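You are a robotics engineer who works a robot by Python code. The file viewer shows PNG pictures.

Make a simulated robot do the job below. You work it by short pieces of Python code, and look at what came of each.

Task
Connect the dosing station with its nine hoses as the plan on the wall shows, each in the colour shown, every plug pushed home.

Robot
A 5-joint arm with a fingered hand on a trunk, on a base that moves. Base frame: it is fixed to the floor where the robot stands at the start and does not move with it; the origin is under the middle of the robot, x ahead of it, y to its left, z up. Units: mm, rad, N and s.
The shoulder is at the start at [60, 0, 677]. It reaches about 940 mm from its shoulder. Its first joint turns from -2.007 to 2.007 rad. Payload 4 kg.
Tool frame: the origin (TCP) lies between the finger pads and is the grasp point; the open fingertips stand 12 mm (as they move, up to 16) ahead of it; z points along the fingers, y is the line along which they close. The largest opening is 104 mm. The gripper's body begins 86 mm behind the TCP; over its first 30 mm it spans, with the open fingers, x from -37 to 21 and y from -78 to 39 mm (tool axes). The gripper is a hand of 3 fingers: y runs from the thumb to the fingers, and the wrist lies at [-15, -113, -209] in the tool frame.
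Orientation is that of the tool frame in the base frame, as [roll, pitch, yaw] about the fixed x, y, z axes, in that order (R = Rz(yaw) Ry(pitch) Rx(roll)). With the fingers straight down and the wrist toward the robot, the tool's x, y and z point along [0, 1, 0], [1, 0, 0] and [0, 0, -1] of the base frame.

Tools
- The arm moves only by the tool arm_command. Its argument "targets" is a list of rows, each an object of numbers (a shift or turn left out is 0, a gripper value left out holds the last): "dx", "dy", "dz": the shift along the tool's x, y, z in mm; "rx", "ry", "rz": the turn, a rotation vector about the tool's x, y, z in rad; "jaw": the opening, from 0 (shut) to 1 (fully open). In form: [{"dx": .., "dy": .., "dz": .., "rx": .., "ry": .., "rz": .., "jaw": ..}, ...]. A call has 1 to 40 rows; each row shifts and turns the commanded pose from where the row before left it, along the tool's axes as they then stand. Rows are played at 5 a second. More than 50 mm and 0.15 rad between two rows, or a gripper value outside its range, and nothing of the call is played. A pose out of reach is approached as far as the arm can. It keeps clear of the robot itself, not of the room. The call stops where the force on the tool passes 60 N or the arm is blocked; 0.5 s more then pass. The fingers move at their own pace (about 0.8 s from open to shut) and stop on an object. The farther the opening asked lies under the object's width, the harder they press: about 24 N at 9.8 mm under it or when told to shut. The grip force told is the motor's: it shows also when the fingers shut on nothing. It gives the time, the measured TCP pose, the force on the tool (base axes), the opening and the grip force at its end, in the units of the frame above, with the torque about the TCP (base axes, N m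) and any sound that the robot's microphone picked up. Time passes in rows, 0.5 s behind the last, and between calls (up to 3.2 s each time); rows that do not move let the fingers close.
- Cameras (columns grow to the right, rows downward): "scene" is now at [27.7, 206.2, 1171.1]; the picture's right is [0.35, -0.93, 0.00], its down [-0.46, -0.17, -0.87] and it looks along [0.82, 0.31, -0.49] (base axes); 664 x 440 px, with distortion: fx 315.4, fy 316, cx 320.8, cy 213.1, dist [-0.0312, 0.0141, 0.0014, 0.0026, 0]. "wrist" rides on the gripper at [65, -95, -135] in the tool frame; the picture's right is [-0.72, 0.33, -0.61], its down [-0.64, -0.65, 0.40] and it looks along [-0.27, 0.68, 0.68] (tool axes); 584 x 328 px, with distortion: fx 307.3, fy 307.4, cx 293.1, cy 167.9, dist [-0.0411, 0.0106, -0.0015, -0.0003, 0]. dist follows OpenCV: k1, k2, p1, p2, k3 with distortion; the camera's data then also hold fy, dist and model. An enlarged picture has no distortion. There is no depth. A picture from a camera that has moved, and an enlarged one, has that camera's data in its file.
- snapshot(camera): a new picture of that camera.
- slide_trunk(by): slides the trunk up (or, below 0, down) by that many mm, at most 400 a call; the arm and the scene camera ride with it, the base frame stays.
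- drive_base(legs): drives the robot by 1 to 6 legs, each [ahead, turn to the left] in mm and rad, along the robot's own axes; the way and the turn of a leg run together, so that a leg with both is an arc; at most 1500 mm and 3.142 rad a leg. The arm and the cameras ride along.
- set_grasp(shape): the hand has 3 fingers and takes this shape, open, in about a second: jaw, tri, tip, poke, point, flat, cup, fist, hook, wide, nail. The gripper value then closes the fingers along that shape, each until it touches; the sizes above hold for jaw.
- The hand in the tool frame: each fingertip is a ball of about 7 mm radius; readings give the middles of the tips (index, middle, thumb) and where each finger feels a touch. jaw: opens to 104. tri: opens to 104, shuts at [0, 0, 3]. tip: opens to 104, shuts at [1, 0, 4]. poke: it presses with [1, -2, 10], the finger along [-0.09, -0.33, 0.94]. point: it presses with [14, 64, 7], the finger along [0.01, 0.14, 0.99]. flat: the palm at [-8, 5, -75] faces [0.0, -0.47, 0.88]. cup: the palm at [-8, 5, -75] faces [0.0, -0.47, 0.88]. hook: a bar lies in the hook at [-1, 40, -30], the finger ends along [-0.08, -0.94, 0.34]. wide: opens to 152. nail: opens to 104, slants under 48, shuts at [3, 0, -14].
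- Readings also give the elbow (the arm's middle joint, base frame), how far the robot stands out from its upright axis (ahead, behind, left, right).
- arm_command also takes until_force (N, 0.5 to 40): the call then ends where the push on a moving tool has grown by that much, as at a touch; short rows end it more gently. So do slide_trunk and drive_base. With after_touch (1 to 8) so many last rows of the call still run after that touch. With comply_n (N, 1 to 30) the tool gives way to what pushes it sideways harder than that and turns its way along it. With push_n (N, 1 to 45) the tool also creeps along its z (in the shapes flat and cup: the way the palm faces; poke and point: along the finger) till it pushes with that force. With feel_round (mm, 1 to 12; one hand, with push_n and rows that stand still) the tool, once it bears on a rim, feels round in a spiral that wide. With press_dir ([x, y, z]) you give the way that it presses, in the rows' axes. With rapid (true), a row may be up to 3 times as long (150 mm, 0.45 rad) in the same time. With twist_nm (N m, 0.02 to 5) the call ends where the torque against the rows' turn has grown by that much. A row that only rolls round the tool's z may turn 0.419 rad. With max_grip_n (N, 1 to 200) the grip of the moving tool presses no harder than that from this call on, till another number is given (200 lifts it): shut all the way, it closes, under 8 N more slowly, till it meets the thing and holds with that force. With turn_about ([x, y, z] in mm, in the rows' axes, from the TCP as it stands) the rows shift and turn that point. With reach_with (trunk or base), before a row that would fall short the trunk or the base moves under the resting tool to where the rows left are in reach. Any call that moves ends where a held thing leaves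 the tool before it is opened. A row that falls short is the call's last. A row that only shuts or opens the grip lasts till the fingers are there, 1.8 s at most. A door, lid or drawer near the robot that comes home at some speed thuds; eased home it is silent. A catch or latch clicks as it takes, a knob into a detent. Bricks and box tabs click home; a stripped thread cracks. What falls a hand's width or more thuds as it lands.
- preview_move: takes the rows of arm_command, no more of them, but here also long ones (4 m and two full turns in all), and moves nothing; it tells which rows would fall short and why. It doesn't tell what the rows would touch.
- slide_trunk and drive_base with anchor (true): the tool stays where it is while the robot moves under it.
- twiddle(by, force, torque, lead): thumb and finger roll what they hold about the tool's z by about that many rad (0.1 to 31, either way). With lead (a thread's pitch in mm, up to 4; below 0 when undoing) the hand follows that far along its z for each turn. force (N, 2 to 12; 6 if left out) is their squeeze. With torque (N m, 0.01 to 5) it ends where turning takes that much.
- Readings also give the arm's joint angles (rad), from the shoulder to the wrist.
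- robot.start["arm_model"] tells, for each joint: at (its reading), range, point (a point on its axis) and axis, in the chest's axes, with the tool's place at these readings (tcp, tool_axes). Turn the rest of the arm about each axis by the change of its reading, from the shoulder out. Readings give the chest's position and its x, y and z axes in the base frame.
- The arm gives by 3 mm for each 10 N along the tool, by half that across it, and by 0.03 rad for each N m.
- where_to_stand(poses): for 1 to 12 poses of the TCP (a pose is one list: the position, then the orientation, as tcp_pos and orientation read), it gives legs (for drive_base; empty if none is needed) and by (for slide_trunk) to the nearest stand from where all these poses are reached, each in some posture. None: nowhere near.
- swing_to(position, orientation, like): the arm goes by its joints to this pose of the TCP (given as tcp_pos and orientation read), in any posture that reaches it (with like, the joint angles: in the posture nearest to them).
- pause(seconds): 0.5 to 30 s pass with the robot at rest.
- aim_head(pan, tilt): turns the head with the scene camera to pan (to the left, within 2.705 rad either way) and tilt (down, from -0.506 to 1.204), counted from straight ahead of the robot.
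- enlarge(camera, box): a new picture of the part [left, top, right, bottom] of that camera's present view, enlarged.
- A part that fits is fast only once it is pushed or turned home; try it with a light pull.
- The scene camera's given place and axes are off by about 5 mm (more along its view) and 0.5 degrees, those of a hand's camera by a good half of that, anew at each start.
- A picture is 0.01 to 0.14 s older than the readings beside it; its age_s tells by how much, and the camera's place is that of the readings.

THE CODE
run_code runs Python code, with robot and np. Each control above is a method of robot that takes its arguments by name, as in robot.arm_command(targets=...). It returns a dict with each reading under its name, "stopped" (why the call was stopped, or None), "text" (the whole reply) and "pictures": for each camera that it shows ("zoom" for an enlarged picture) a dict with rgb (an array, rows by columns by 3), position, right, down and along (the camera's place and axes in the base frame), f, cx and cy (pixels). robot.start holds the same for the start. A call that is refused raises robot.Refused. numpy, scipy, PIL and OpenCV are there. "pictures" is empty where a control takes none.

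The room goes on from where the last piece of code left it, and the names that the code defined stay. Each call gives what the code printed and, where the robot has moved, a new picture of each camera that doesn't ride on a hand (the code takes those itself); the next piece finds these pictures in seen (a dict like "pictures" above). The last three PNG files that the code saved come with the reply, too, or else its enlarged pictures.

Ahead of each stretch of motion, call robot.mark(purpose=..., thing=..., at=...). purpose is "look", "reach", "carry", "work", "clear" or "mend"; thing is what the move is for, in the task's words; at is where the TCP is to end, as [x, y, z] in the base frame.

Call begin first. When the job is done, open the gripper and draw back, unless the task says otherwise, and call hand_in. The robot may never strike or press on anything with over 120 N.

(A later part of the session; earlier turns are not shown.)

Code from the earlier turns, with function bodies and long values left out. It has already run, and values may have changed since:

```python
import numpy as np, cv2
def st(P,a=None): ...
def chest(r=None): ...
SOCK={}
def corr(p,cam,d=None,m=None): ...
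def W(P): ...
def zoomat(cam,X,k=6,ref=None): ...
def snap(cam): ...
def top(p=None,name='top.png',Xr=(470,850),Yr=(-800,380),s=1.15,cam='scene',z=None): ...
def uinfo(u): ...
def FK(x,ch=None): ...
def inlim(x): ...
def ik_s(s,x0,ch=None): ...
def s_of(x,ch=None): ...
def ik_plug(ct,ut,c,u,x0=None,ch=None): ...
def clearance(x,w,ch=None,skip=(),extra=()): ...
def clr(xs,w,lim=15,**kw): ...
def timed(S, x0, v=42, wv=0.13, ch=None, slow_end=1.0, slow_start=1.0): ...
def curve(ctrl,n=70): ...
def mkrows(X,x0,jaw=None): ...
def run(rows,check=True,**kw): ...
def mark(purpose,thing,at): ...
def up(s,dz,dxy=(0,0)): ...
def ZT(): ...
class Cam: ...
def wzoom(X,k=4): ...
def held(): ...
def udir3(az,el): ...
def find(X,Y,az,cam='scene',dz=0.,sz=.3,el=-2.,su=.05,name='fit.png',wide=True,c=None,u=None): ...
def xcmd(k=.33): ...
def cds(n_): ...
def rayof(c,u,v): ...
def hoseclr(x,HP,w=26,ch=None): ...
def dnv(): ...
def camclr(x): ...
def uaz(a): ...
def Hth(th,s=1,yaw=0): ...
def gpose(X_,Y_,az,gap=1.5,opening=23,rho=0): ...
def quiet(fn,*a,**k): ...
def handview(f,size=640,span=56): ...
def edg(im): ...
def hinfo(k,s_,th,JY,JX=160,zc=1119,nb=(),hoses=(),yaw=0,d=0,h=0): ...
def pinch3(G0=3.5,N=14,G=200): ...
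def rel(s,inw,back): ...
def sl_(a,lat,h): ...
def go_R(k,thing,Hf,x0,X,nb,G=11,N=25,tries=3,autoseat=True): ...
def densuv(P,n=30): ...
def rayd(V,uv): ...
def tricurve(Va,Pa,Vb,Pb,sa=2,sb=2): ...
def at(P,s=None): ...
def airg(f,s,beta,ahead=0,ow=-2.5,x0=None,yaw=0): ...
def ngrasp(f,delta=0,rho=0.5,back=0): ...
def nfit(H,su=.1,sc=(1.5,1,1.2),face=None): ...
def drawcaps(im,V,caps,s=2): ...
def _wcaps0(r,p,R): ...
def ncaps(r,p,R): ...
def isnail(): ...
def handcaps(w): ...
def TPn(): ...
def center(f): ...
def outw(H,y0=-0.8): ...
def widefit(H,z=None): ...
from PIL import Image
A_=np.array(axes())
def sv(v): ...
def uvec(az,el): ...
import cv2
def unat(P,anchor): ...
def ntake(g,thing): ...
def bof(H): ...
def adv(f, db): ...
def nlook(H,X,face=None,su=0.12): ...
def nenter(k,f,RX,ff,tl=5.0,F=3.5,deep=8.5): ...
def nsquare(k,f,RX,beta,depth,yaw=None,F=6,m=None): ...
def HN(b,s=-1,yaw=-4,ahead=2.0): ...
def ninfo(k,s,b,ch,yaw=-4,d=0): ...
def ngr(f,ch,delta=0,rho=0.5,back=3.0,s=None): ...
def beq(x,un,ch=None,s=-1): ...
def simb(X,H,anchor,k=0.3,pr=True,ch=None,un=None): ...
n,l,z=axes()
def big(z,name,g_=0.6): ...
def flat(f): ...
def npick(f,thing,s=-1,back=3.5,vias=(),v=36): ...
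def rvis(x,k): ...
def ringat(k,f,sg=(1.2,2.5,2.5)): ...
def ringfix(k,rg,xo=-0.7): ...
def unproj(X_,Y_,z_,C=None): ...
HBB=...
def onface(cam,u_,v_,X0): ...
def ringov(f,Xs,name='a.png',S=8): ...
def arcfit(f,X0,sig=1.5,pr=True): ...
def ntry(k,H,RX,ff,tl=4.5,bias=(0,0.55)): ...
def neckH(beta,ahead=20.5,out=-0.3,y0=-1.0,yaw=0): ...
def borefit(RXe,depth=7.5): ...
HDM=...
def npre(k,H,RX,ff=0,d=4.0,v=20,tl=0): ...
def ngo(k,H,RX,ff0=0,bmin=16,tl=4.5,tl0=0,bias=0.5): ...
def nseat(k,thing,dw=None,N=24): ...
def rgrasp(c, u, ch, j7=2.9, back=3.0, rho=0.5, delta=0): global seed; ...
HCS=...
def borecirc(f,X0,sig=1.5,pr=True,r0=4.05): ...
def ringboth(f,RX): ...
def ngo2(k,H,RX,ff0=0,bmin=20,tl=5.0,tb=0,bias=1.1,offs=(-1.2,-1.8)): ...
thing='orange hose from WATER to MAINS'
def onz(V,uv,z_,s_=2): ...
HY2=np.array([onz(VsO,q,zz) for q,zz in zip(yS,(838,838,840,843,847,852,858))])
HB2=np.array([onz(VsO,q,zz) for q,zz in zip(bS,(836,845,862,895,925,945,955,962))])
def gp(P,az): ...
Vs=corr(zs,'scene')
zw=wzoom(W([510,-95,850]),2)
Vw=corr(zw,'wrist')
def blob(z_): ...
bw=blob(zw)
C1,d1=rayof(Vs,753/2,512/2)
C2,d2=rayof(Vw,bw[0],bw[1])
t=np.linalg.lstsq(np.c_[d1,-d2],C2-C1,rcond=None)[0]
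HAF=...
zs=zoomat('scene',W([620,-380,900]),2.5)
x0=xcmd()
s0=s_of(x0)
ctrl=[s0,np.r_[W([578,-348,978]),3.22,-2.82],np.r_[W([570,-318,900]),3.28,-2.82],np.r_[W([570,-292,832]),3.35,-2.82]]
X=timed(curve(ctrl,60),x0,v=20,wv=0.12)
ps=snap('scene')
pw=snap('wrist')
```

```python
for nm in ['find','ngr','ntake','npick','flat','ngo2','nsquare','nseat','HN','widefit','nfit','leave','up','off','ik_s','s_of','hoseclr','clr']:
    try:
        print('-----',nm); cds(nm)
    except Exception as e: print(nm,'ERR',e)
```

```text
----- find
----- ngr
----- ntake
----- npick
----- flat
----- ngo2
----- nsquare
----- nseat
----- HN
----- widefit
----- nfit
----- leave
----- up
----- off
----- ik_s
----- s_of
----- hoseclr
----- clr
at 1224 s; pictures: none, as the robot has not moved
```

```python
for nm in ['find','ngr','ntake','npick','flat','ngo2','nsquare','nseat','HN','widefit','nfit','leave','up','off','ik_s','s_of','hoseclr','clr']:
    try:
        r_=cds(nm); print('-----',nm); print(r_)
    except Exception as e: print(nm,'ERR',e)
```

```text
_iter for_iter =>i; FK g0 'x' [] ch C2 1 [] NOFF @ =>d; grasp f 'c' [] d - f 'u' [] delta 0 26 back, rho ZT C0 d 2 [] - ch, s ('delta', 'gap', 'opening', 'back', 'rho', 'zt', 'ch', 's') C10 =>g0; jump_backwar end_for g0 'ct' [] NOFF + g0 'ct' =>; g0 return_value 


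----- ntake
ntake: xcmd C0 =>x0; s_of g 'x' [] C1 =>sg; s_of x0 C1 =>s0; mark 'reach' thing, sg None 3 binary_slice C3 timed curve s0 up sg 0.45 s0 2 [] sg 2 [] - * C2 up sg -1.5 C2 build_list3 24 C2 x0 7 0.1 ('v', 'wv') C4 =>X; run mkrows X, x0 C2 False 2.5 ('until_force',) C3 run build_map0 build_map0 dict 0.0 ('jaw',) C1 build_map0 build_list4 False 3.5 dnv C0 6 ('push_n', 'press_dir', 'max_grip_n') C5 nfit g 0.08 ('su',) C2 =>H; print outw H C1 H 'frac' [] st H 'c' [] C1 .round 1 C1 uinfo H 'u' [] C1 C4 H return_value 


----- npick
npick: ngr flat f C1 chest C0 back, s ('back', 's') C4 =>g; xnow C0 =>x0; s_of x0 C1 =>s0; s_of g 'x' [] C1 =>sg; g 'ok' [] pop_jump_if_  raise_vararg timed curve s0 build_list1 list vias C1 + up sg 60 C2 up sg 18 C2 build_list2 + 60 C2 x0, v 0.13 ('v', 'wv') C4 =>X; all <code object <genexpr> at 0x7f5c91098430, file "code433", line 7> make_functio X get_iter C0 C1 pop_jump_if_  raise_vararg print len X C1 clr X 27 12 C3 C2 mark 'reach' thing, sg None 3 binary_slice C3 run mkrows X, x0 27 C3 False C2 st f 'c' [] C1 =>S; np .degrees np .arctan2 A_ f 'u' [] @ 1 0 build_list2 [] C0 C1 =>az; find S 0 [] S 1 [] az 'wrist' None ('name',) C5 =>f2; f2 'frac' [] 0.8 bool(<) pop_jump_if_ np .linalg .norm f2 'c' [] f 'c' [] - C1 3 bool(>) pop_jump_if_ print 'CHECK' C1 f2 None None build_tuple3 return_value ngr flat f2 C1 chest C0 back, s ('back', 's') C4 =>g; f2, g ntake g, thing C2 build_tuple3 return_value 


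----- flat
flat: dict f C1 =>g_; unit np .r_ f 'u' [] None 2 binary_slice 0 build_tuple2 [] C1 g_ 'u' =>; g_ return_value 


----- ngo2
ngo2: nlook H, RX C2 =>f0; held C0 pop_jump_if_ f0, RX False build_tuple3 return_value adv f0, ff0 C2 =>Hp; xfrom f0 'pose' [] C0 =>x0; chest C0 =>ch; ik_plug Hp 'ct' [] Hp 'ut' [] RX 29.2 n * - n x0, ch C6 unpack_seque =>xs, e; FK xs C1 1 [] turnH Hp, tb 0 C3 'ut' [] @ =>u; ik_plug Hp 'ct' [] Hp 'ut' [] RX 4 n * - offs 0 [] l * + offs 1 [] z * + 25.2 u * - u, xs ch C6 unpack_seque =>xs, e; e 0.1 bool(<) pop_jump_if_ inlim xs C1 pop_jump_if_  raise_vararg s_of xs C1 =>ss; s_of x0 C1 =>s0; 0.25 s0 * 0.75 ss * + =>m; m None 3 copy copy copy binary_slice n max 0 m None 3 binary_slice ss None 3 binary_slice - n @ 9 + C2 * -= swap swap swap =>; timed curve s0 m ss build_list3 30 C2 x0 20 0.13 ('v', 'wv') C4 =>X; print len X C1 clr X 10 6 C3 C2 mark 'carry' thing ss None 3 binary_slice C3 run mkrows X x0 C2 False C2 nlook Hp, RX C2 =>f; ringboth f RX C2 unpack_seque =>X; =>seen_; nlook f X C2 =>f2; bof f2 C1 bof f C1 - =>d; held C0 pop_jump_if_ f2 'frac' [] 0.72 bool(<) pop_jump_if_ bof f2 C1 bmin bool(<) pop_jump_if_ seen_ pop_jump_if_ f2 X False build_tuple3 return_value abs d C1 0.45 bool(>) pop_jump_if_ float np .clip 1.2 d * -4.5 4.5 C3 C1 jump_forward 0.0 =>ff; print '   ff' round ff 1 C2 C2 nenter k f2 X bias z * + ff tl ('tl',) C5 held C0 pop_jump_if_ f2 X False build_tuple3 return_value nlook adv f2 ff C2 X X 0.1 ('face', 'su') C4 =>f; f X f 'err' [] 0 [] 2.6 > copy pop_jump_if_ f 'frac' [] 0.65 > build_tuple3 return_value 


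----- nsquare
nsquare: axes C0 unpack_seque =>n, l; =>z; chest C0 =>ch; xfrom f 'pose' [] C0 =>x0; f 'err' [] =>e; f 'c' [] 25.2 0.5 e 0 [] * - f 'u' [] * + =>mouth; mouth n, mouth RX - n @ * - =>B; np .degrees np .arcsin f 'ut' [] 1 [] C1 C1 =>y0; yaw pop_jump_if_ y0 jump_forward yaw =>yaw; beta bof f C1 - =>db; m copy pop_jump_if_ max 3 int abs db C1 4 / C1 1 + C2 =>m; build_list0 =>X; x0 =>x; f 'c' [] 25.2 f 'u' [] * + =>tip0; range 1 m 1 + C2 get_iter for_iter =>i; i m / =>a; adv f db a * C2 =>H; turnH H 0 yaw y0 - min 1 1.5 a * C2 * C3 'ut' [] H 'ut' =>; min 1 1.5 a * C2 =>au; unit f 'u' [] 1 au - * n au * + C1 =>u; tip0 n tip0 RX - n @ * - 1 au - * B au * + n, e 0 [] depth, e 0 [] - a * + * + =>tip; ik_plug H 'ct' [] H 'ut' [] tip 25.2 u * - u x ch C6 unpack_seque =>x; =>er; er 0.1 bool(<) pop_jump_if_ inlim x C1 pop_jump_if_  raise_vararg X .append x C1 jump_backwar end_for print clr X 11 8 C3 st B, RX - C1 .round 1 C1 C2 run mkrows X x0 C2 False F ('until_force',) C3 =>r; nlook H B, B 0.1 ('face', 'su') C4 B build_tuple2 return_value 


----- nseat
nseat: mark 'work' thing SOCK k [] 12 n * - C3 press3 N 7 dw ('dw',) C3 =>r; snapped r C1 =>ok; range 1 C1 get_iter for_iter =>i; ok pop_jump_if_ held C0 pop_jump_if_ jump_forward np .array r 'force' [] C1 =>F; F n F n @ * - =>Fl; 0.42 Fl * =>d; d min 1 2.5 max np .linalg .norm d C1 1e-06 C2 / C2 *= =>d; print 'side' A_ Fl @ .round 1 C1 C2 np .linalg .norm Fl C1 9 bool(>) pop_jump_if_ jump_forward press3 N 4 + 6 d ('dw',) C3 =>r; snapped r C1 =>ok; jump_backwar end_for ok pop_jump_if_ print 'NO SNAP' C1 return_const tug 4 7 C2 mark 'clear' thing pose C0 0 [] C3 run dict 0.25 ('jaw',) C1 build_list1 False C2 thing DONE k =>; return_const 


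----- HN
HN: Hth b, s yaw C3 'ut' [] =>ut; unit np .cross ut build_list0 (0, 1, 0) list_extend C2 C1 =>n_; n_ np .sign n_ 2 [] C1 *= =>n_; dict TPn C0 np .array build_list0 (0, -1.2, 0) list_extend C1 + ahead, ut * + 1.2 n_ * - ut ('ct', 'ut') C2 return_value 


----- widefit
widefit: isnail C0 pop_jump_if_ _wideTip H, z C2 return_value pose C0 unpack_seque =>p, R; z copy pop_jump_if_ wzoom p, R H 'ct' [] @ + 4 C2 =>z; None =>best; ((0, 0), (10, -8), (20, -15), (10, 8), (20, 0), (-10, -8), (-10, 8), (0, -16), (30, -10), (-20, 0), (40, 0)) get_iter for_iter unpack_seque =>db, dy; see z turnH H, db dy C3 None (1.5, 1, 1.5) 0.2 False ('sc', 'su', 'show') C6 =>f; best pop_jump_if_ f 'frac' [] f 'inl' [] 0 [] * best 'frac' [] best 'inl' [] 0 [] * bool(>) pop_jump_if_ f =>best; f 'frac' [] 0.92 bool(>) pop_jump_if_ jump_backwar jump_forward end_for print '   wide' best 'ct' [] .round 1 C1 outw best C1 round best 'frac' [] 2 C2 C4 best return_value 


----- nfit
nfit: pose C0 unpack_seque =>p, R; wzoom p, R H 'ct' [] @ + 4 C2 =>z; see z, H None su, sc face ('su', 'sc', 'face') C6 return_value 


----- leave
leave: xnow C0 =>x0; s_of x0 C1 =>s0; FK x0 C1 unpack_seque =>p, R; axes C0 0 [] =>n; R None None build_slice2 2 build_tuple2 [] unary_negati =>d; unit d, d n @ n * - C1 =>d; x0, s0 s0 np .r_ 38 d * 14 n * - 0 0 build_tuple3 [] + build_tuple3 return_value 


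----- up
up: s np .r_ W dxy 0 [] dxy 1 [] dz build_list3 C1 0 0 build_tuple3 [] + return_value 


----- off
off: np .r_ s None 3 binary_slice W dX, dY dz build_tuple3 C1 + W (0, 0, 0) C1 - s 3 None binary_slice build_tuple2 [] return_value 


----- ik_s
ik_s: make_cell make_cell ch copy pop_jump_if_ chest C0 =>ch; solve ch s build_tuple2 <code object <lambda> at 0x7f5c9202fb20, file "<string>", line 20> make_functio set_function x0 C2 unpack_seque =>x, e; e 0.05 bool(<) pop_jump_if_  'ik' s e build_tuple3 C0 raise_vararg x return_value 


----- s_of
s_of: np .r_ FK x, ch C2 0 [] x 1 4 binary_slice .sum C0 x 4 [] build_tuple3 [] return_value 


----- hoseclr
hoseclr: FK x, ch C2 unpack_seque =>p, R; dens_ HP C1 =>P; build_list0 =>o; handcaps w C1 get_iter for_iter unpack_seque =>n_, a_; =>b_, r_; st p, R a_ @ + C1 =>A_; st p, R b_ @ + C1 =>B_; B_ A_ - =>d_; np .clip P, A_ - d_ @ max d_, d_ @ 1e-09 C2 / 0 1 C3 =>t; o .append round float np .linalg .norm P, A_ - t None None build_slice2 None build_tuple2 [] d_ * - 1 ('axis',) C2 .min C0 r_ - 3 - C1 1 C2 n_ build_tuple2 C1 jump_backwar end_for sorted o C1 None 3 binary_slice return_value 


----- clr
clr: np .atleast_2d xs C1 =>xs; build_map0 =>best; enumerate xs C1 get_iter for_iter unpack_seque =>i, x; clearance x, w build_tuple2 build_map0 kw dict_merge C1 .items C0 get_iter for_iter unpack_seque =>k; unpack_seque =>d, n; d, best .get k, lim build_tuple1 C2 0 [] bool(<) pop_jump_if_ jump_backwar round float d C1 1 C2 str n C1 i build_tuple3 best, k =>; jump_backwar end_for jump_backwar end_for best return_value
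at 1224 s; pictures: none, as the robot has not moved
```

```python
for nm in ['find','ngr']:
    print(cds(nm)[:900])
ps=snap('scene'); pw=snap('wrist')
from PIL import Image
Image.fromarray(ps['rgb']).resize((1328,880),Image.LANCZOS).save('s.png')
Image.fromarray(pw['rgb']).resize((1168,656),Image.LANCZOS).save('w.png')
print(ninfo() if callable(ninfo) else '')
```

```text
find: c pop_jump_if_ W X, Y ZT C0 8.4 + dz + build_list3 C1 jump_forward c =>c; u pop_jump_if_ udir3 az, el C2 jump_forward u =>u; cam 'scene' bool(==) pop_jump_if_ zoomat cam, c 6 C3 jump_forward wzoom c 5 u * + 3 C2 =>z; Cam corr z, cam C2 C1 =>C; build_list0 =>caps; None =>ps; cam 'wrist' bool(==) pop_jump_if_ toolof z C1 =>ps; wcaps CUR build_list1 ps list_extend C6 C0 =>caps; unit np .cross build_list0 (0, 0, 1) list_extend u C2 C1 =>l; np .diag 0.125 0.125 1 sz / build_list3 C1 =>Sc; build_list0 =>st_; wide pop_jump_if_ (0, 10, -10, 20, -20) jump_forward (0, 6, -6) get_iter for_iter =>a; build_list0 ((0, 0), (3, 0), (-3, 0), (0, 3), (0, -3)) list_extend wide pop_jump_if_ build_list0 ((6, 0), (-6, 0), (0, 6), (0, -6), (4, 4), (4, -4), (-4, 4), (-4, -4)) list_extend jump_forward build_list0 + get_iter for_iter unpack_seque =>da; =>dl; st_ .append c da u * + dl l * + Rot .from_euler '
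ngr: grasp f 'c' [] f 'u' [] delta 0 26 back, rho ch, s ('delta', 'gap', 'opening', 'back', 'rho', 'ch', 's') C9 =>g0; range 2 C1 get_iter for_iter =>i; FK g0 'x' [] ch C2 1 [] NOFF @ =>d; grasp f 'c' [] d - f 'u' [] delta 0 26 back, rho ZT C0 d 2 [] - ch, s ('delta', 'gap', 'opening', 'back', 'rho', 'zt', 'ch', 's') C10 =>g0; jump_backwar end_for g0 'ct' [] NOFF + g0 'ct' =>; g0 return_value 


Traceback (most recent call last):
  File "code496", line 8, in <module>
    print(ninfo() if callable(ninfo) else '')
          ~~~~~^^
TypeError: ninfo() missing 4 required positional arguments: 'k', 's', 'b', and 'ch'
at 1224 s; pictures: s.png, w.png
```

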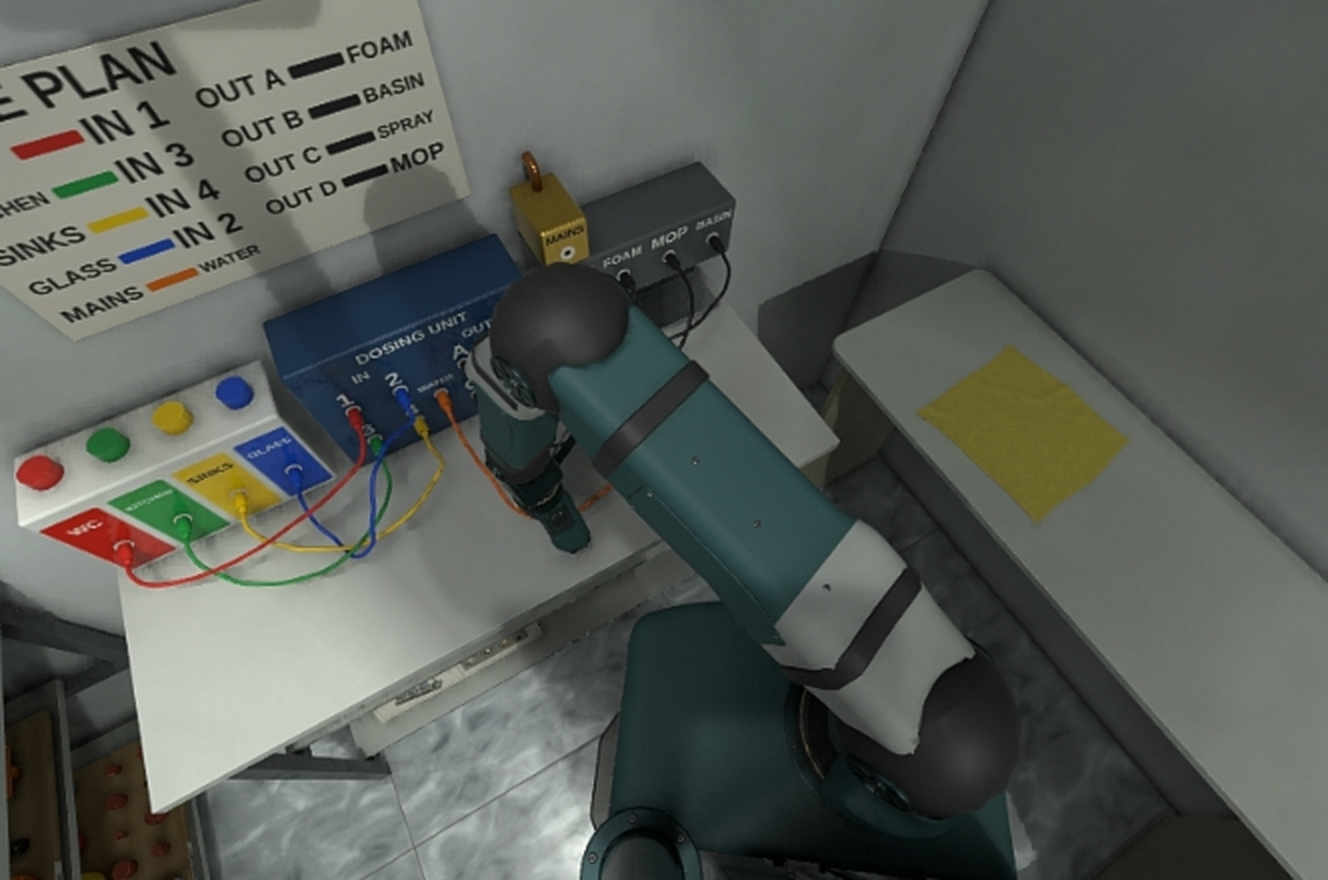

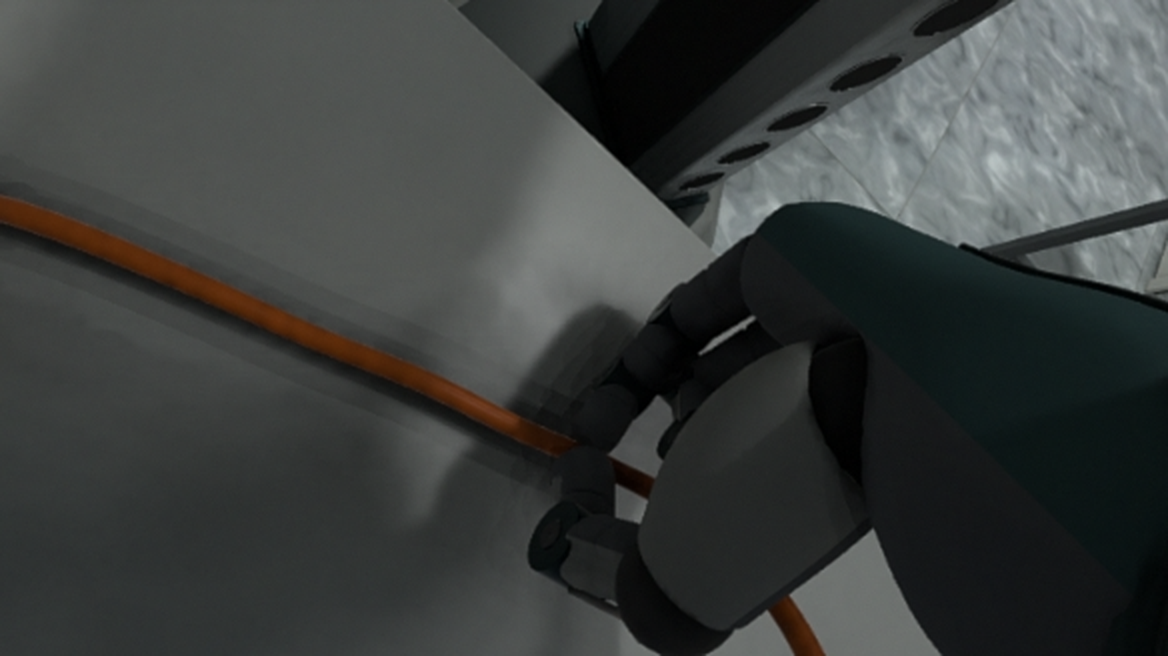

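```python
im=top(Xr=(470,820),Yr=(-560,-180),s=2,p=pw)
print(type(im))
print(cds('top')[:700])
```

```text
<class 'numpy.ndarray'>
top: corr p copy pop_jump_if_ snap cam C1 cam C2 =>p; topview p, z copy pop_jump_if_ ZT C0 8.4 + ang Xr, Yr s C6 .copy C0 =>im; 255 im 255.0 / 0.8 ** * .astype np .uint8 C1 =>im; s 2 bool(<) pop_jump_if_ 100 jump_forward 20 =>stp; range Xr 0 [] unary_negati stp 2 // // unary_negati stp 2 // * Xr 1 [] stp 2 // C3 get_iter for_iter =>X; int round Xr 1 [] X - s * C1 C1 =>y; cv2 .line im 0 y build_tuple2 8 y build_tuple2 (0, 0, 255) 1 C5 X, stp % 0 bool(==) pop_jump_if_ jump_backwar cv2 .putText im str X C1 10 y 4 + build_tuple2 0 0.4 (0, 0, 255) 1 C7 jump_backwar end_for range Yr 0 [] unary_negati stp // unary_negati stp * Yr 1 [] stp C3 get_iter for_iter =>Y; int round Yr 1 [] Y - s * C1 C1 =>
at 1224 s; pictures: top.png
```

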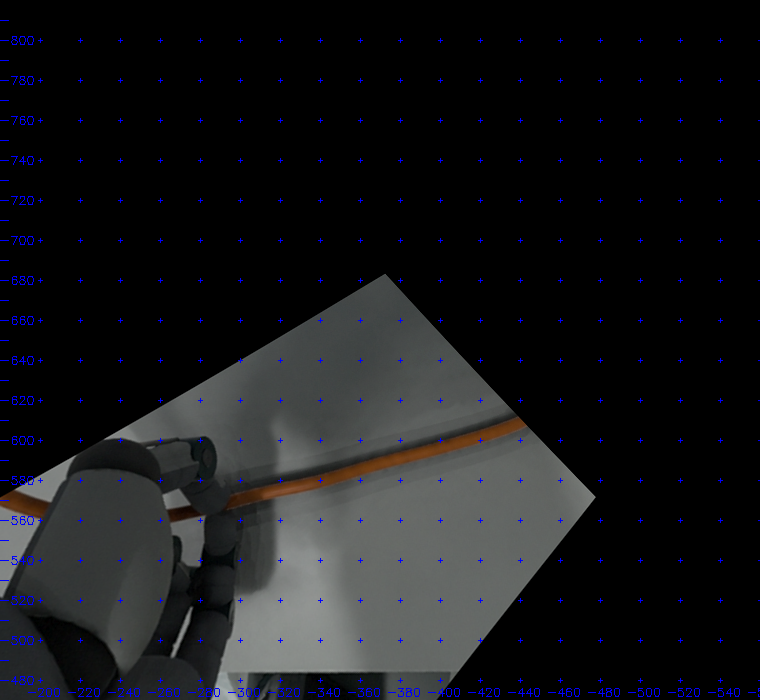

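```python
ch=chest()
for (X_,Y_,az_) in [(618,-480,-75),(625,-500,-72),(612,-470,-78)]:
    f=dict(c=W([X_,Y_,ZT()+8.4]),u=udir3(az_,0))
    g=ngr(flat(f),ch,s=-1,back=3.5)
    sg=s_of(g['x'])
    print(X_,Y_,az_,g['ok'],st(sg[:3]).round(1),sg[3:].round(2),np.round(g['x'],2))
    for nm,HP in [('AF',HAF),('CS',HCS),('DM',HDM),('BB',HBB)]:
        print('   ',nm,hoseclr(g['x'],HP,27,ch) )
print(cds('hoseclr')[:100])
for nm,HP in [('AF',HAF),('CS',HCS),('DM',HDM),('BB',HBB)]: print(nm,np.round(HP).tolist())
```

```text
618 -480 -75 True [ 618.9 -482.8  816.8] [ 2.41 -0.54] [-0.47  1.17  2.03 -0.79 -0.54]
    AF [(12.3, 'palm'), (20.0, 'm1'), (25.7, 'prox')]
    CS [(22.5, 'palm'), (34.2, 'prox'), (39.8, 'm1')]
    DM [(28.7, 'prox'), (29.7, 'mid'), (35.4, 'm1')]
    BB [(79.8, 'palm'), (86.0, 'm1'), (93.2, 'prox')]
625 -500 -72 True [ 626.4 -503.8  817.6] [ 2.37 -0.65] [-0.43  1.19  2.01 -0.83 -0.65]
    AF [(12.5, 'palm'), (23.8, 'm1'), (25.7, 'prox')]
    CS [(29.7, 'palm'), (44.9, 'prox'), (49.4, 'm1')]
    DM [(25.0, 'prox'), (26.0, 'mid'), (29.9, 'm1')]
    BB [(75.8, 'palm'), (81.7, 'm1'), (89.8, 'prox')]
612 -470 -78 True [ 612.6 -472.   816.3] [ 2.43 -0.45] [-0.48  1.17  2.04 -0.78 -0.45]
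    AF [(15.7, 'palm'), (21.8, 'm1'), (27.4, 'prox')]
    CS [(21.9, 'palm'), (31.0, 'prox'), (37.2, 'm1')]
    DM [(33.1, 'prox'), (34.1, 'mid'), (40.4, 'm1')]
    BB [(83.3, 'palm'), (89.8, 'm1'), (96.2, 'prox')]
hoseclr: FK x, ch C2 unpack_seque =>p, R; dens_ HP C1 =>P; build_list0 =>o; handcaps w C1 get_iter f
AF [[778.0, -260.0, 966.0], [705.0, -303.0, 950.0], [685.0, -355.0, 925.0], [667.0, -399.0, 905.0], [665.0, -450.0, 905.0], [671.0, -489.0, 925.0], [690.0, -503.0, 960.0], [717.0, -515.0, 995.0], [778.0, -530.0, 1011.0]]
CS [[778.0, -260.0, 881.0], [718.0, -268.0, 875.0], [679.0, -302.0, 868.0], [657.0, -363.0, 875.0], [656.0, -401.0, 895.0], [664.0, -436.0, 930.0], [681.0, -447.0, 975.0], [714.0, -450.0, 1000.0], [778.0, -450.0, 1011.0]]
DM [[778.0, -330.0, 881.0], [732.0, -344.0, 876.0], [712.0, -375.0, 870.0], [699.0, -421.0, 868.0], [690.0, -462.0, 875.0], [688.0, -508.0, 895.0], [692.0, -549.0, 920.0], [709.0, -586.0, 957.0], [729.0, -605.0, 995.0], [778.0, -610.0, 1011.0]]
BB [[778.0, -330.0, 966.0], [736.0, -360.0, 955.0], [728.0, -409.0, 940.0], [724.0, -504.0, 932.0], [717.0, -587.0, 945.0], [722.0, -634.0, 970.0], [732.0, -670.0, 995.0], [778.0, -690.0, 1011.0]]
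at 1224 s; pictures: none, as the robot has not moved
```

```python
f=dict(c=W([618,-480,ZT()+8.4]),u=udir3(-75,0))
g=ngr(flat(f),ch,s=-1,back=3.5); sg=s_of(g['x'])
x0=xcmd(); s0=s_of(x0)
print(st(s0[:3]).round(1),s0[3:].round(2))
def S_(X,Y,Z,p,j): return np.r_[W([X,Y,Z]),p,j]
ctrl=[s0,up(s0,40),S_(565,-335,900,3.0,-2.0),S_(580,-420,895,2.6,-1.05),up(sg,48,(-22,0))]
X=timed(curve(ctrl,60),x0,v=30,wv=0.14)
print(len(X),clr(X,27,12))
for nm,HP in [('AF',HAF),('CS',HCS),('DM',HDM),('BB',HBB),('Y',HY2),('B',HB2)]:
    o=[(hoseclr(x,HP,27,ch)[0],i) for i,x in enumerate(X)]
    print(nm,min(o))
for x in X: 
    s_=s_of(x); print(st(s_[:3]).round(0),s_[3:].round(2))
```

```text
[ 570.  -292.9  831.3] [ 3.35 -2.82]
25 {'table': (11.9, 'tip', 0)}
AF ((19.2, 'prox'), 24)
CS ((23.4, 'prox'), 21)
DM ((50.4, 'prox'), 24)
BB ((86.2, 'prox'), 24)
Y ((185.0, 'tprox'), 0)
B ((182.1, 'wrist'), 0)
[ 570. -293.  836.] [ 3.35 -2.82]
[ 570. -294.  850.] [ 3.34 -2.79]
[ 569. -299.  867.] [ 3.3 -2.7]
[ 569. -305.  877.] [ 3.25 -2.58]
[ 568. -311.  884.] [ 3.2  -2.46]
[ 567. -318.  888.] [ 3.15 -2.34]
[ 567. -324.  891.] [ 3.1  -2.22]
[ 567. -332.  894.] [ 3.05 -2.11]
[ 567. -340.  896.] [ 3. -2.]
[ 568. -348.  897.] [ 2.95 -1.88]
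[ 569. -356.  898.] [ 2.91 -1.78]
[ 570. -365.  898.] [ 2.86 -1.67]
[ 572. -374.  898.] [ 2.82 -1.56]
[ 574. -384.  897.] [ 2.77 -1.46]
[ 576. -394.  896.] [ 2.73 -1.35]
[ 578. -404.  894.] [ 2.69 -1.25]
[ 580. -414.  891.] [ 2.64 -1.14]
[ 582. -425.  888.] [ 2.6  -1.04]
[ 585. -436.  884.] [ 2.56 -0.94]
[ 588. -448.  880.] [ 2.52 -0.84]
[ 591. -459.  875.] [ 2.48 -0.73]
[ 593. -469.  871.] [ 2.45 -0.65]
[ 595. -476.  868.] [ 2.43 -0.59]
[ 596. -481.  866.] [ 2.42 -0.55]
[ 597. -483.  865.] [ 2.41 -0.54]
at 1224 s; pictures: none, as the robot has not moved
```

```python
mark('clear',thing,up(s0,-5)[:3])
xl=ik_s(up(s0,-5),x0)
rows=mkrows([xl],x0)+[dict(jaw=0.26)]
run(rows,False)
x0=xcmd(); s0=s_of(x0)
ctrl=[s0,up(s0,45),S_(565,-335,900,3.0,-2.0),S_(580,-420,895,2.6,-1.05),up(sg,48,(-22,0))]
X=timed(curve(ctrl,60),x0,v=30,wv=0.14)
print(len(X),clr(X,27,12))
mark('reach',thing,ctrl[-1][:3])
run(mkrows(X,x0,27),False)
pw=snap('wrist')
Image.fromarray(pw['rgb']).resize((1168,656),Image.LANCZOS).save('w.png')
im=top(Xr=(520,760),Yr=(-600,-360),s=3,p=pw)
```

```text
t 1224.7 stop None tcp [615.5, 175.6, 826.5] st [ 568.4 -294.2  826.5] ori [-2.696, -0.066, -0.814] F [0.3, 0.7, 1.1] M [0.0, 0.06, 0.01] w 27.6 gf 0.0 q [-0.941  1.11   1.766  0.475 -2.822] chest [329.5, -194.9, 1277.1]
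  > touch: [[-0.2, 39.1, -12.4], -, -]
25 {'table': (6.4, 'tip', 0)}
t 1230.5 stop None tcp [765.4, 58.7, 865.7] st [ 597.4 -482.1  865.7] ori [3.134, 0.349, 2.582] F [-0.5, -0.9, -0.6] M [0.01, -0.01, 0.0] w 27.7 gf 0.1 q [-0.459  1.019  2.192 -0.798 -0.539] chest [329.5, -194.9, 1277.1]
at 1230 s; pictures: scene, w.png, top.png
```

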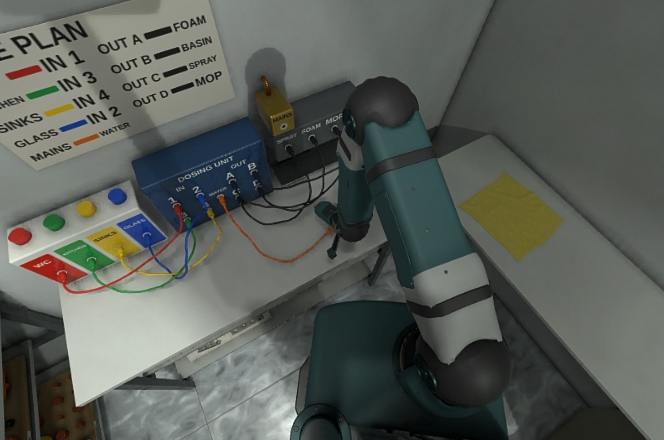

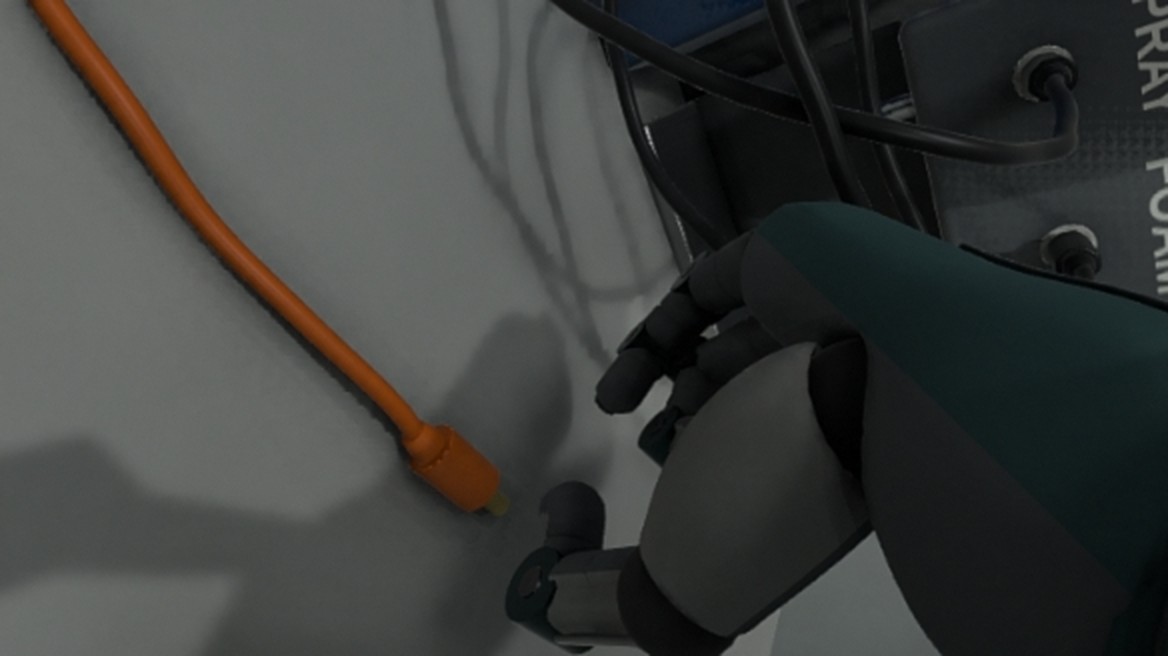

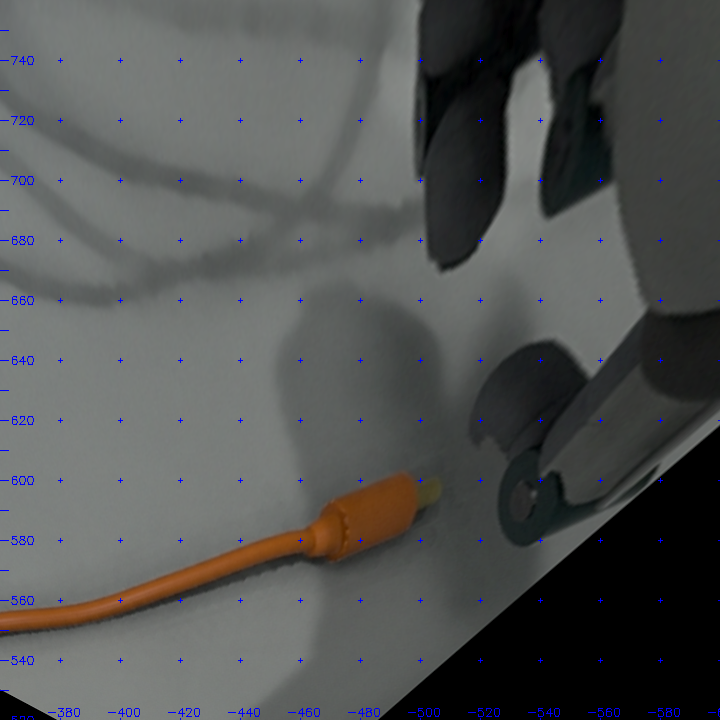

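```python
f=find(588,-483,-70,'wrist')
print(st(f['c']).round(1),(A_@f['u']).round(3),f['frac'])
g=ngr(flat(f),chest(),s=-1,back=3.5); sg=s_of(g['x'])
print(g['ok'],st(sg[:3]).round(1),sg[3:].round(2),np.round(g['x'],2), g['ct'].round(1), outw(g) if 'ut' in g else '')
for nm,HP in [('AF',HAF),('CS',HCS),('DM',HDM),('BB',HBB)]:
    print('   ',nm,hoseclr(g['x'],HP,27,ch) )
print(cds('ntake')[:400]); print(cds('timed')[:500])
```

```text
plug [ 590.4 -477.3  829.7] az -67.2 el -1.0 [137] 0.96 shift [2.4 5.7 0. ]
[ 590.4 -477.3  829.7] [ 0.388 -0.922 -0.018] 0.958041958041958
True [ 592.3 -481.6  818.1] [ 2.35 -0.71] [-0.47  1.2   2.12 -0.98 -0.71] [ -1.3  -0.  -12.4] out -1.16 ahead 3.36 beta 27.8 yaw 0.0
    AF [(47.2, 'palm'), (48.3, 'm1'), (54.6, 'prox')]
    CS [(46.4, 'palm'), (51.4, 'prox'), (52.0, 'm1')]
    DM [(60.8, 'prox'), (61.8, 'mid'), (69.2, 'm1')]
    BB [(114.4, 'palm'), (117.1, 'm1'), (121.7, 'prox')]
ntake: xcmd C0 =>x0; s_of g 'x' [] C1 =>sg; s_of x0 C1 =>s0; mark 'reach' thing, sg None 3 binary_slice C3 timed curve s0 up sg 0.45 s0 2 [] sg 2 [] - * C2 up sg -1.5 C2 build_list3 24 C2 x0 7 0.1 ('v', 'wv') C4 =>X; run mkrows X, x0 C2 False 2.5 ('until_force',) C3 run build_map0 build_map0 dict 0.0 ('jaw',) C1 build_map0 build_list4 False 3.5 dnv C0 6 ('push_n', 'press_dir', 'max_grip_n') C5 nfi
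timed: ch copy pop_jump_if_ chest C0 =>ch; build_list0 =>X; x0 =>x; S get_iter for_iter =>s; ik_s s, x ch C3 =>x; X .append x C1 jump_backwar end_for np .array X C1 =>X; X get_iter x swap build_list0 swap get_iter for_iter =>x; FK x, ch C2 list_append jump_backwar end_for =>PR; =>x; np .array zip PR, PR 1 None binary_slice C2 get_iter a b swap build_list0 swap get_iter for_iter unpack_seque =>a, b; np .linalg .norm b 0 [] a 0 [] - C1 list_append jump_backwar end_for swap =>b; =>a; C1 =>dp; np .a
at 1230 s; pictures: fit.png
```

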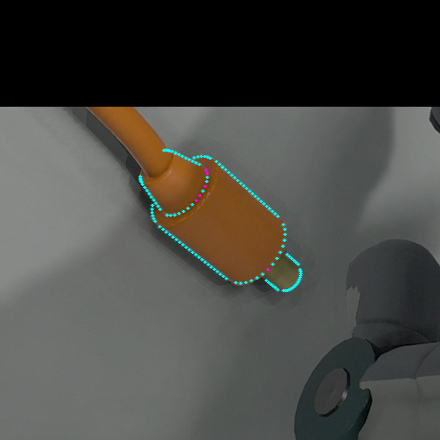

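```python
x0=xcmd(); s0=s_of(x0)
X=timed(curve([s0,up(sg,30),up(sg,18)],24),x0,v=14,wv=0.1)
print(len(X),clr(X,27,12))
mark('reach',thing,sg[:3])
run(mkrows(X,x0,27),False)
f2=find(590.4,-477.3,-67.2,'wrist',name=None)
print(st(f2['c']).round(1),f2['frac'])
assert f2['frac']>0.8 and np.linalg.norm(f2['c']-f['c'])<3
g=ngr(flat(f2),chest(),s=-1,back=3.5)
Nn=ntake(g,thing)
```

```text
6 {}
t 1232.0 stop None tcp [760.9, 54.8, 837.8] st [ 591.5 -481.8  837.8] ori [3.123, 0.488, 2.717] F [0.0, 0.4, 0.2] M [0.01, 0.02, 0.02] w 27.7 gf 0.0 q [-0.475  1.148  2.168 -0.976 -0.712] chest [329.4, -194.9, 1277.1]
plug [ 591.  -477.4  829.7] az -67.5 el -0.2 [103] 0.96 shift [ 0.6 -0.1  0.1]
[ 591.  -477.4  829.7] 0.9626168224299065
t 1233.7 stop None tcp [762.3, 56.1, 816.9] st [ 593.4 -481.8  816.9] ori [3.133, 0.483, 2.719] F [0.4, -0.8, 0.7] M [0.02, 0.02, -0.01] w 27.7 gf 0.0 q [-0.473  1.208  2.114 -0.97  -0.712] chest [329.5, -194.9, 1277.1]
t 1235.0 stop None tcp [763.7, 55.5, 816.8] st [ 594.  -483.2  816.8] ori [3.13, 0.483, 2.716] F [-0.1, 1.9, 6.3] M [0.02, 0.03, 0.01] w 14.6 gf 4.2 q [-0.473  1.208  2.112 -0.972 -0.71 ] chest [329.1, -194.8, 1277.1]
  > mean force: [0.09, -0.01, 3.58]
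  > touch: [[6.0, 9.5, -8.6], -, [3.6, -10.1, -11.9]]
in hand [ -0.05  -0.23 -12.97] beta 28.5 yaw -0.7 az -68.1 el -0.7 inl [89] 0.86
out -0.92 ahead 2.30 beta 28.5 yaw -0.7 0.8557692307692307 [ 592.1 -477.6  829.6] az -68.1 el -0.7
at 1235 s; pictures: scene, 1875_zoom.png, 1878_zoom.png
```

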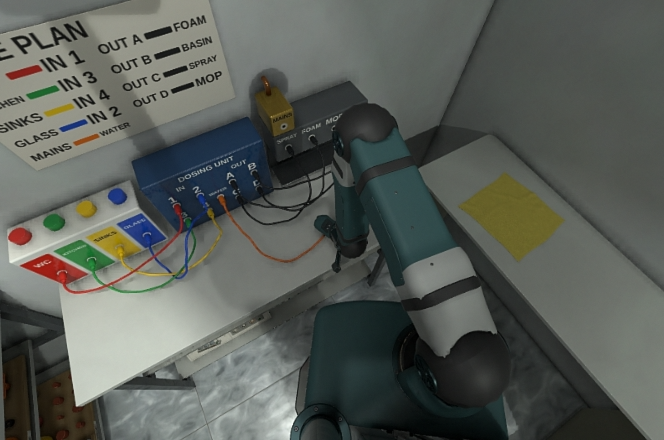

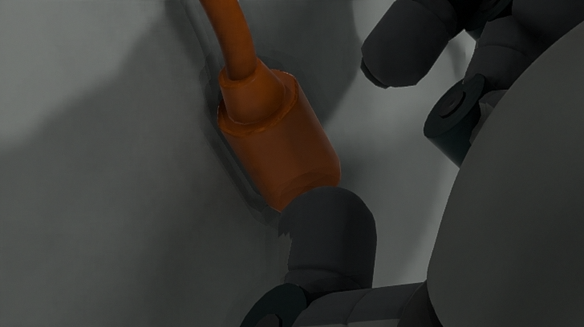

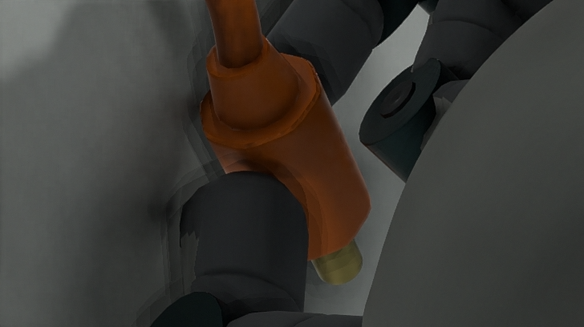

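```python
k='MAINS'
RX=SOCK['MAINS']-0.7*n-0.3*l-0.6*z
x0=xcmd(); s0=s_of(x0); ch=chest()
print(st(RX).round(1))
xg=np.array([x0[0],0.8,1.4,0.1,-2.3])
for b in (22,28,34,40):
    Hb=HN(b,-1,-1,2.3)
    xe,e=ik_plug(Hb['ct'],Hb['ut'],RX-52*n,n,xg,ch)
    se=s_of(xe); print(b,e,st(se[:3]).round(1),se[3:].round(2),xe.round(2),inlim(xe))
    xe2,e=ik_plug(Hb['ct'],Hb['ut'],RX-10*n,n,xe,ch); print('   ',clr([xe2],11,12))
```

```text
[ 811.8 -445.1 1098.2]
22 1.1102230246251565e-13 [ 765.3 -452.4 1087.2] [ 2.85 -1.84] [-0.61  0.71  1.54  0.59 -1.84] True
    {'mains': (0.1, 'tprox', 0)}
28 2.2737367544323206e-13 [ 766.5 -452.1 1088.1] [ 2.77 -1.91] [-0.61  0.68  1.63  0.46 -1.91] True
    {'mains': (0.3, 'tprox', 0)}
34 2.2737367544323206e-13 [ 767.6 -451.7 1089. ] [ 2.69 -1.99] [-0.61  0.65  1.71  0.33 -1.99] True
    {'mains': (0.7, 'tprox', 0)}
40 2.2737367544323206e-13 [ 768.6 -451.3 1090.1] [ 2.61 -2.07] [-0.61  0.62  1.79  0.2  -2.07] True
    {'mains': (1.0, 'tprox', 0)}
at 1235 s; pictures: none, as the robot has not moved
```

```python
print(cds('ninfo')[:1500])
for b in (18,28,40,50,60):
    try: print(b,ninfo('MAINS',-1,b,ch))
    except Exception as e: print(b,'ERR',e)
Hb=HN(28,-1,-1,2.3)
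xe,e=ik_plug(Hb['ct'],Hb['ut'],RX-12*n,n,xg,ch)
p_,R_=FK(xe,ch); print((A_@R_).round(2))
for nm,a_,b_,r_ in handcaps(11): print(nm,st(p_+R_@a_).round(0),st(p_+R_@b_).round(0),r_)
```

```text
ninfo: HN b, s yaw C3 =>H; sock_pose k, H 'ct' [] H 'ut' [] d np .array 0 0.8 1.3 0.5 2.0 s * build_list5 C1 ch ('ch',) C6 unpack_seque =>xs, e; clearance xs 11 ch ('ttip', 'tip', 'tdist', 'dist', 'tprox') ('ch', 'skip') C4 =>c; print k, s b, xs .round 2 C1 inlim xs C1 copy pop_jump_if_ e 0.1 < 'roll' round rollof xs, ch C2 C1 c .items C0 get_iter k_ v swap build_map0 swap get_iter for_iter unpack_seque =>k_, v; v 0 [] 22 bool(<) pop_jump_if_ jump_backwar k_ round float v 0 [] C1 1 C2 str v 1 [] C1 build_tuple2 map_add jump_backwar end_for swap =>v; =>k_; C8 xs return_value swap swap =>v; =>k_; reraise 


MAINS -1 18 [-0.61  0.87  1.23  0.83 -1.84] True roll 39 {'mains': (2.0, 'm2')}
18 [-0.608  0.874  1.229  0.833 -1.838]
MAINS -1 28 [-0.61  0.79  1.41  0.6  -1.95] True roll 42 {'mains': (6.2, 'm2')}
28 [-0.61   0.791  1.409  0.603 -1.954]
MAINS -1 40 [-0.61  0.72  1.58  0.34 -2.11] True roll 47 {'disp': (21.7, 'mid'), 'mains': (11.1, 'm2')}
40 [-0.611  0.725  1.584  0.343 -2.112]
MAINS -1 50 [-0.61  0.69  1.7   0.14 -2.27] True roll 52 {'disp': (20.7, 'mid'), 'mains': (14.7, 'mid')}
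50 [-0.61   0.694  1.7    0.143 -2.267]
MAINS -1 60 [-0.61  0.68  1.79 -0.04 -2.45] True roll 59 {'disp': (19.6, 'mid'), 'mains': (15.4, 'mid')}
60 [-0.608  0.683  1.79  -0.037 -2.451]
[[-0.88 -0.02  0.47]
 [-0.32  0.75 -0.58]
 [-0.34 -0.66 -0.67]]
tip [ 797. -436. 1088.] [ 797. -436. 1088.] 7.0
dist [ 795. -428. 1086.] [ 792. -421. 1084.] 7.8
mid [ 792. -421. 1084.] [ 781. -401. 1087.] 8.5
prox [ 781. -401. 1087.] [ 765. -394. 1110.] 9.5
m1 [ 779. -388. 1116.] [ 796. -412. 1100.] 9.5
m2 [ 796. -412. 1100.] [ 798. -428. 1113.] 8.0
ttip [ 798. -454. 1106.] [ 798. -454. 1106.] 8.3
tdist [ 798. -463. 1114.] [ 799. -471. 1123.] 9.5
tprox [ 799. -471. 1123.] [ 786. -458. 1150.] 11.0
thenar [ 782. -450. 1153.] [ 765. -427. 1171.] 18.0
palm [ 769. -393. 1136.] [ 760. -406. 1188.] 26.0
wrist [ 753. -413. 1233.] [ 724. -412. 1308.] 48.0
cam [ 683. -468. 1224.] [ 683. -468. 1224.] 17.0
brk [ 690. -465. 1226.] [ 724. -435. 1239.] 8.0
at 1235 s; pictures: none, as the robot has not moved
```

```python
import inspect
print(cds('nenter')); print(cds('nlook')); print(cds('adv')); print(cds('ntry'))
x0=xcmd(); s0=s_of(x0); print(st(s0[:3]).round(1),s0[3:].round(2))
ctrl=[s0,up(s0,14),S_(585,-478,868,2.28,-0.82),S_(597,-465,1000,2.15,-1.45),S_(675,-455,1115,2.25,-2.05),S_(760,-452,1108,2.35,-2.3)]
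X=timed(curve(ctrl,80),x0,v=24,wv=0.1)
print(len(X),clr(X,12,14),all(inlim(x) for x in X))
for nm,HP in [('AF',HAF),('CS',HCS),('DM',HDM),('BB',HBB)]:
    o=[(hoseclr(x,HP,12,ch)[0],i) for i,x in enumerate(X)]
    print(nm,min(o))
for x in X: 
    s_=s_of(x); p_,R_=FK(x,ch); print(st(s_[:3]).round(0),s_[3:].round(2),uinfo(R_@Nn['ut']))
```

```text
nenter: axes C0 unpack_seque =>n, l; =>z; adv f, ff C2 =>fp; np .degrees np .arccos fp 'u' [] n @ C1 C1 =>ta; ta, tl bool(<=) pop_jump_if_ fp 'u' [] jump_forward unit n unit fp 'u' [] n, fp 'u' [] n @ * - C1 np .tan np .radians tl C1 C1 * + C1 =>u; max ta, tl - 0 C2 =>rot; st fp 'c' [] 25.2 fp 'u' [] * + RX - C1 =>e; unit adv fp 1 C2 'u' [] fp 'u' [] - C1 =>db; u n, u n @ * - =>lat; db lat db @ * =>lb; 23 lb l @ * 23 lb z @ * =>zc; =>yc; min max e 0 [] -3.0 C2 -1.8 C2 =>o0; o0 0 0 build_tuple3 build_list1 =>pre; np .hypot e 1 [] e 2 [] C2 1.2 bool(>) pop_jump_if_ rot 1 bool(>) pop_jump_if_ pre (-1.4, 0, 0) build_list1 += =>pre; pre (-0.3, 0, 0) (1.0, 0, 0) (2.5, 0, 0) 4.2 0.35 yc * 0.35 zc * build_tuple3 6.2 0.75 yc * 0.75 zc * build_tuple3 deep yc zc build_tuple3 build_list6 + =>pts; tiprows2 fp, RX pts u C4 =>rows; rowmax rows C1 1 [] 0.148 bool(>) pop_jump_if_ unit u, fp 'u' [] + C1 =>um; None =>rows; xfrom fp 'pose' [] C0 =>x0; chest C0 =>ch; ik_plug fp 'ct' [] fp 'ut' [] RX o0 n * + 25.2 um * - um x0 ch C6 unpack_seque =>xm; =>_; mkrows xm build_list1 x0 C2 tiprows2 fp, RX pts u xm C5 + =>rows; mark 'work' thing SOCK k [] 14 n * - C3 run rows False F ('until_force',) C3 return_value 


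nlook: quiet nfit H, su (1.2, 1, 0.8) face ('su', 'sc', 'face') C5 =>f; f 'frac' [] 0.72 bool(<) pop_jump_if_ face pop_jump_if_ widefit H C1 =>f; dict X 99 0 np .zeros (0, 3) C1 ('X', 'n', 'of', 'pts') C4 f 'ring' =>; center f C1 st f 'c' [] 25.2 f 'u' [] * + X - C1 f 'err' =>; CUR 't' [] f 't' =>; print '   t' CUR 't' [] outw f C1 uinfo f 'u' [] C1 'fit %.2f' f 'frac' [] % 'err' f 'err' [] .round 1 C1 C7 MID .append f C1 f return_value 


adv: turnH f, db 0 C3 =>H; float f 'ct' [] TPn C0 - f 'ut' [] @ C1 =>a; dict f C1 =>g_; H 'ut' [] g_ 'ut' =>; f 'ct' [] a, H 'ut' [] f 'ut' [] - * + g_ 'ct' =>; f 'pose' [] unpack_seque =>p_, R_; R_, g_ 'ut' [] @ g_ 'u' =>; p_, R_ g_ 'ct' [] @ + g_ 'c' =>; g_ return_value 


ntry: nlook H, RX 0.15 ('su',) C3 =>f; arcfit f, RX C2 unpack_seque =>X, na; =>_; held C0 pop_jump_if_ f 'frac' [] 0.75 bool(<) pop_jump_if_ f, X False build_tuple3 return_value nenter k, f X, bias 0 [] l * + bias 1 [] z * + ff, tl ('tl',) C5 held C0 pop_jump_if_ f, X False build_tuple3 return_value nlook adv f, ff C2 X, X 0.1 ('face', 'su') C4 =>f; arcfit f, X C2 unpack_seque =>X2, na; =>_; st f 'c' [] 25.2 f 'u' [] * + X2 - C1 f 'err' =>; print '   tip-ring' f 'err' [] .round 1 C1 C2 f, X2 f 'err' [] 0 [] 2.6 > copy pop_jump_if_ f 'frac' [] 0.65 > build_tuple3 return_value 


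[ 594.2 -482.7  814.4] [ 2.35 -0.71]
23 {'table': (-0.8, 'tprox', 0)} True
AF ((44.4, 'prox'), 3)
CS ((42.3, 'prox'), 3)
DM ((61.0, 'prox'), 1)
BB ((111.1, 'prox'), 4)
[ 594. -483.  818.] [ 2.35 -0.71] az -68.1 el -0.7
[ 593. -482.  828.] [ 2.34 -0.72] az -67.6 el -0.1
[ 590. -481.  845.] [ 2.32 -0.76] az -65.9 el 1.7
[ 588. -478.  866.] [ 2.29 -0.83] az -62.5 el 5.3
[ 588. -476.  886.] [ 2.26 -0.92] az -58.5 el 9.1
[ 589. -474.  906.] [ 2.24 -1.  ] az -54.4 el 12.8
[ 590. -472.  924.] [ 2.22 -1.09] az -50.2 el 16.4
[ 592. -471.  943.] [ 2.21 -1.18] az -45.9 el 19.8
[ 595. -469.  961.] [ 2.19 -1.26] az -41.3 el 23.0
[ 599. -467.  979.] [ 2.18 -1.35] az -36.3 el 25.8
[ 605. -465.  998.] [ 2.18 -1.45] az -31.0 el 28.2
[ 613. -464. 1016.] [ 2.18 -1.54] az -25.4 el 29.9
[ 622. -462. 1034.] [ 2.18 -1.63] az -19.5 el 31.1
[ 632. -461. 1051.] [ 2.2  -1.72] az -13.5 el 31.5
[ 644. -459. 1068.] [ 2.21 -1.81] az -7.5 el 31.2
[ 659. -458. 1083.] [ 2.23 -1.9 ] az -1.6 el 30.3
[ 677. -456. 1094.] [ 2.25 -1.99] az 4.2 el 28.9
[ 697. -455. 1103.] [ 2.28 -2.08] az 9.7 el 26.9
[ 719. -454. 1107.] [ 2.3  -2.17] az 14.4 el 24.6
[ 736. -453. 1109.] [ 2.32 -2.23] az 17.7 el 22.7
[ 749. -452. 1109.] [ 2.34 -2.27] az 19.9 el 21.3
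[ 757. -452. 1108.] [ 2.35 -2.29] az 21.2 el 20.5
[ 760. -452. 1108.] [ 2.35 -2.3 ] az 21.6 el 20.1
at 1235 s; pictures: none, as the robot has not moved
```

```python
mark('carry',thing,ctrl[-1][:3])
r=run(mkrows(X,x0),False,max_grip_n=24)
print(held())
H=widefit(HN(26,-1,-3,2))
H=nfit(H,su=0.1)
print(outw(H),H['frac'],uinfo(H['u']),st(H['c']).round(1))
pw=snap('wrist'); Image.fromarray(pw['rgb']).resize((1168,656),Image.LANCZOS).save('w.png')
```

```text
t 1240.0 stop None tcp [864.8, 193.1, 1106.2] st [ 761.9 -452.4 1106.2] ori [-1.912, 0.555, -1.509] F [-0.2, 0.3, 0.2] M [0.01, 0.0, -0.02] w 13.1 gf 10.6 q [-0.604  0.562  2.019 -0.222 -2.3  ] chest [329.5, -194.9, 1277.1]
  > touch: [[3.5, 7.7, -14.0], -, [3.3, -8.8, -15.0]]
True
   wide [  1.5  -0.8 -15. ] out -1.51 ahead 0.56 beta 33.9 yaw -3.3 0.94
in hand [  1.57  -0.99 -15.11] beta 34.7 yaw -3.6 az 14.3 el 18.8 inl [105] 0.95
out -1.49 ahead 0.63 beta 34.7 yaw -3.6 0.9545454545454546 az 14.3 el 18.8 [ 749.8 -446.9 1111.9]
at 1242 s; pictures: scene, w.png
```

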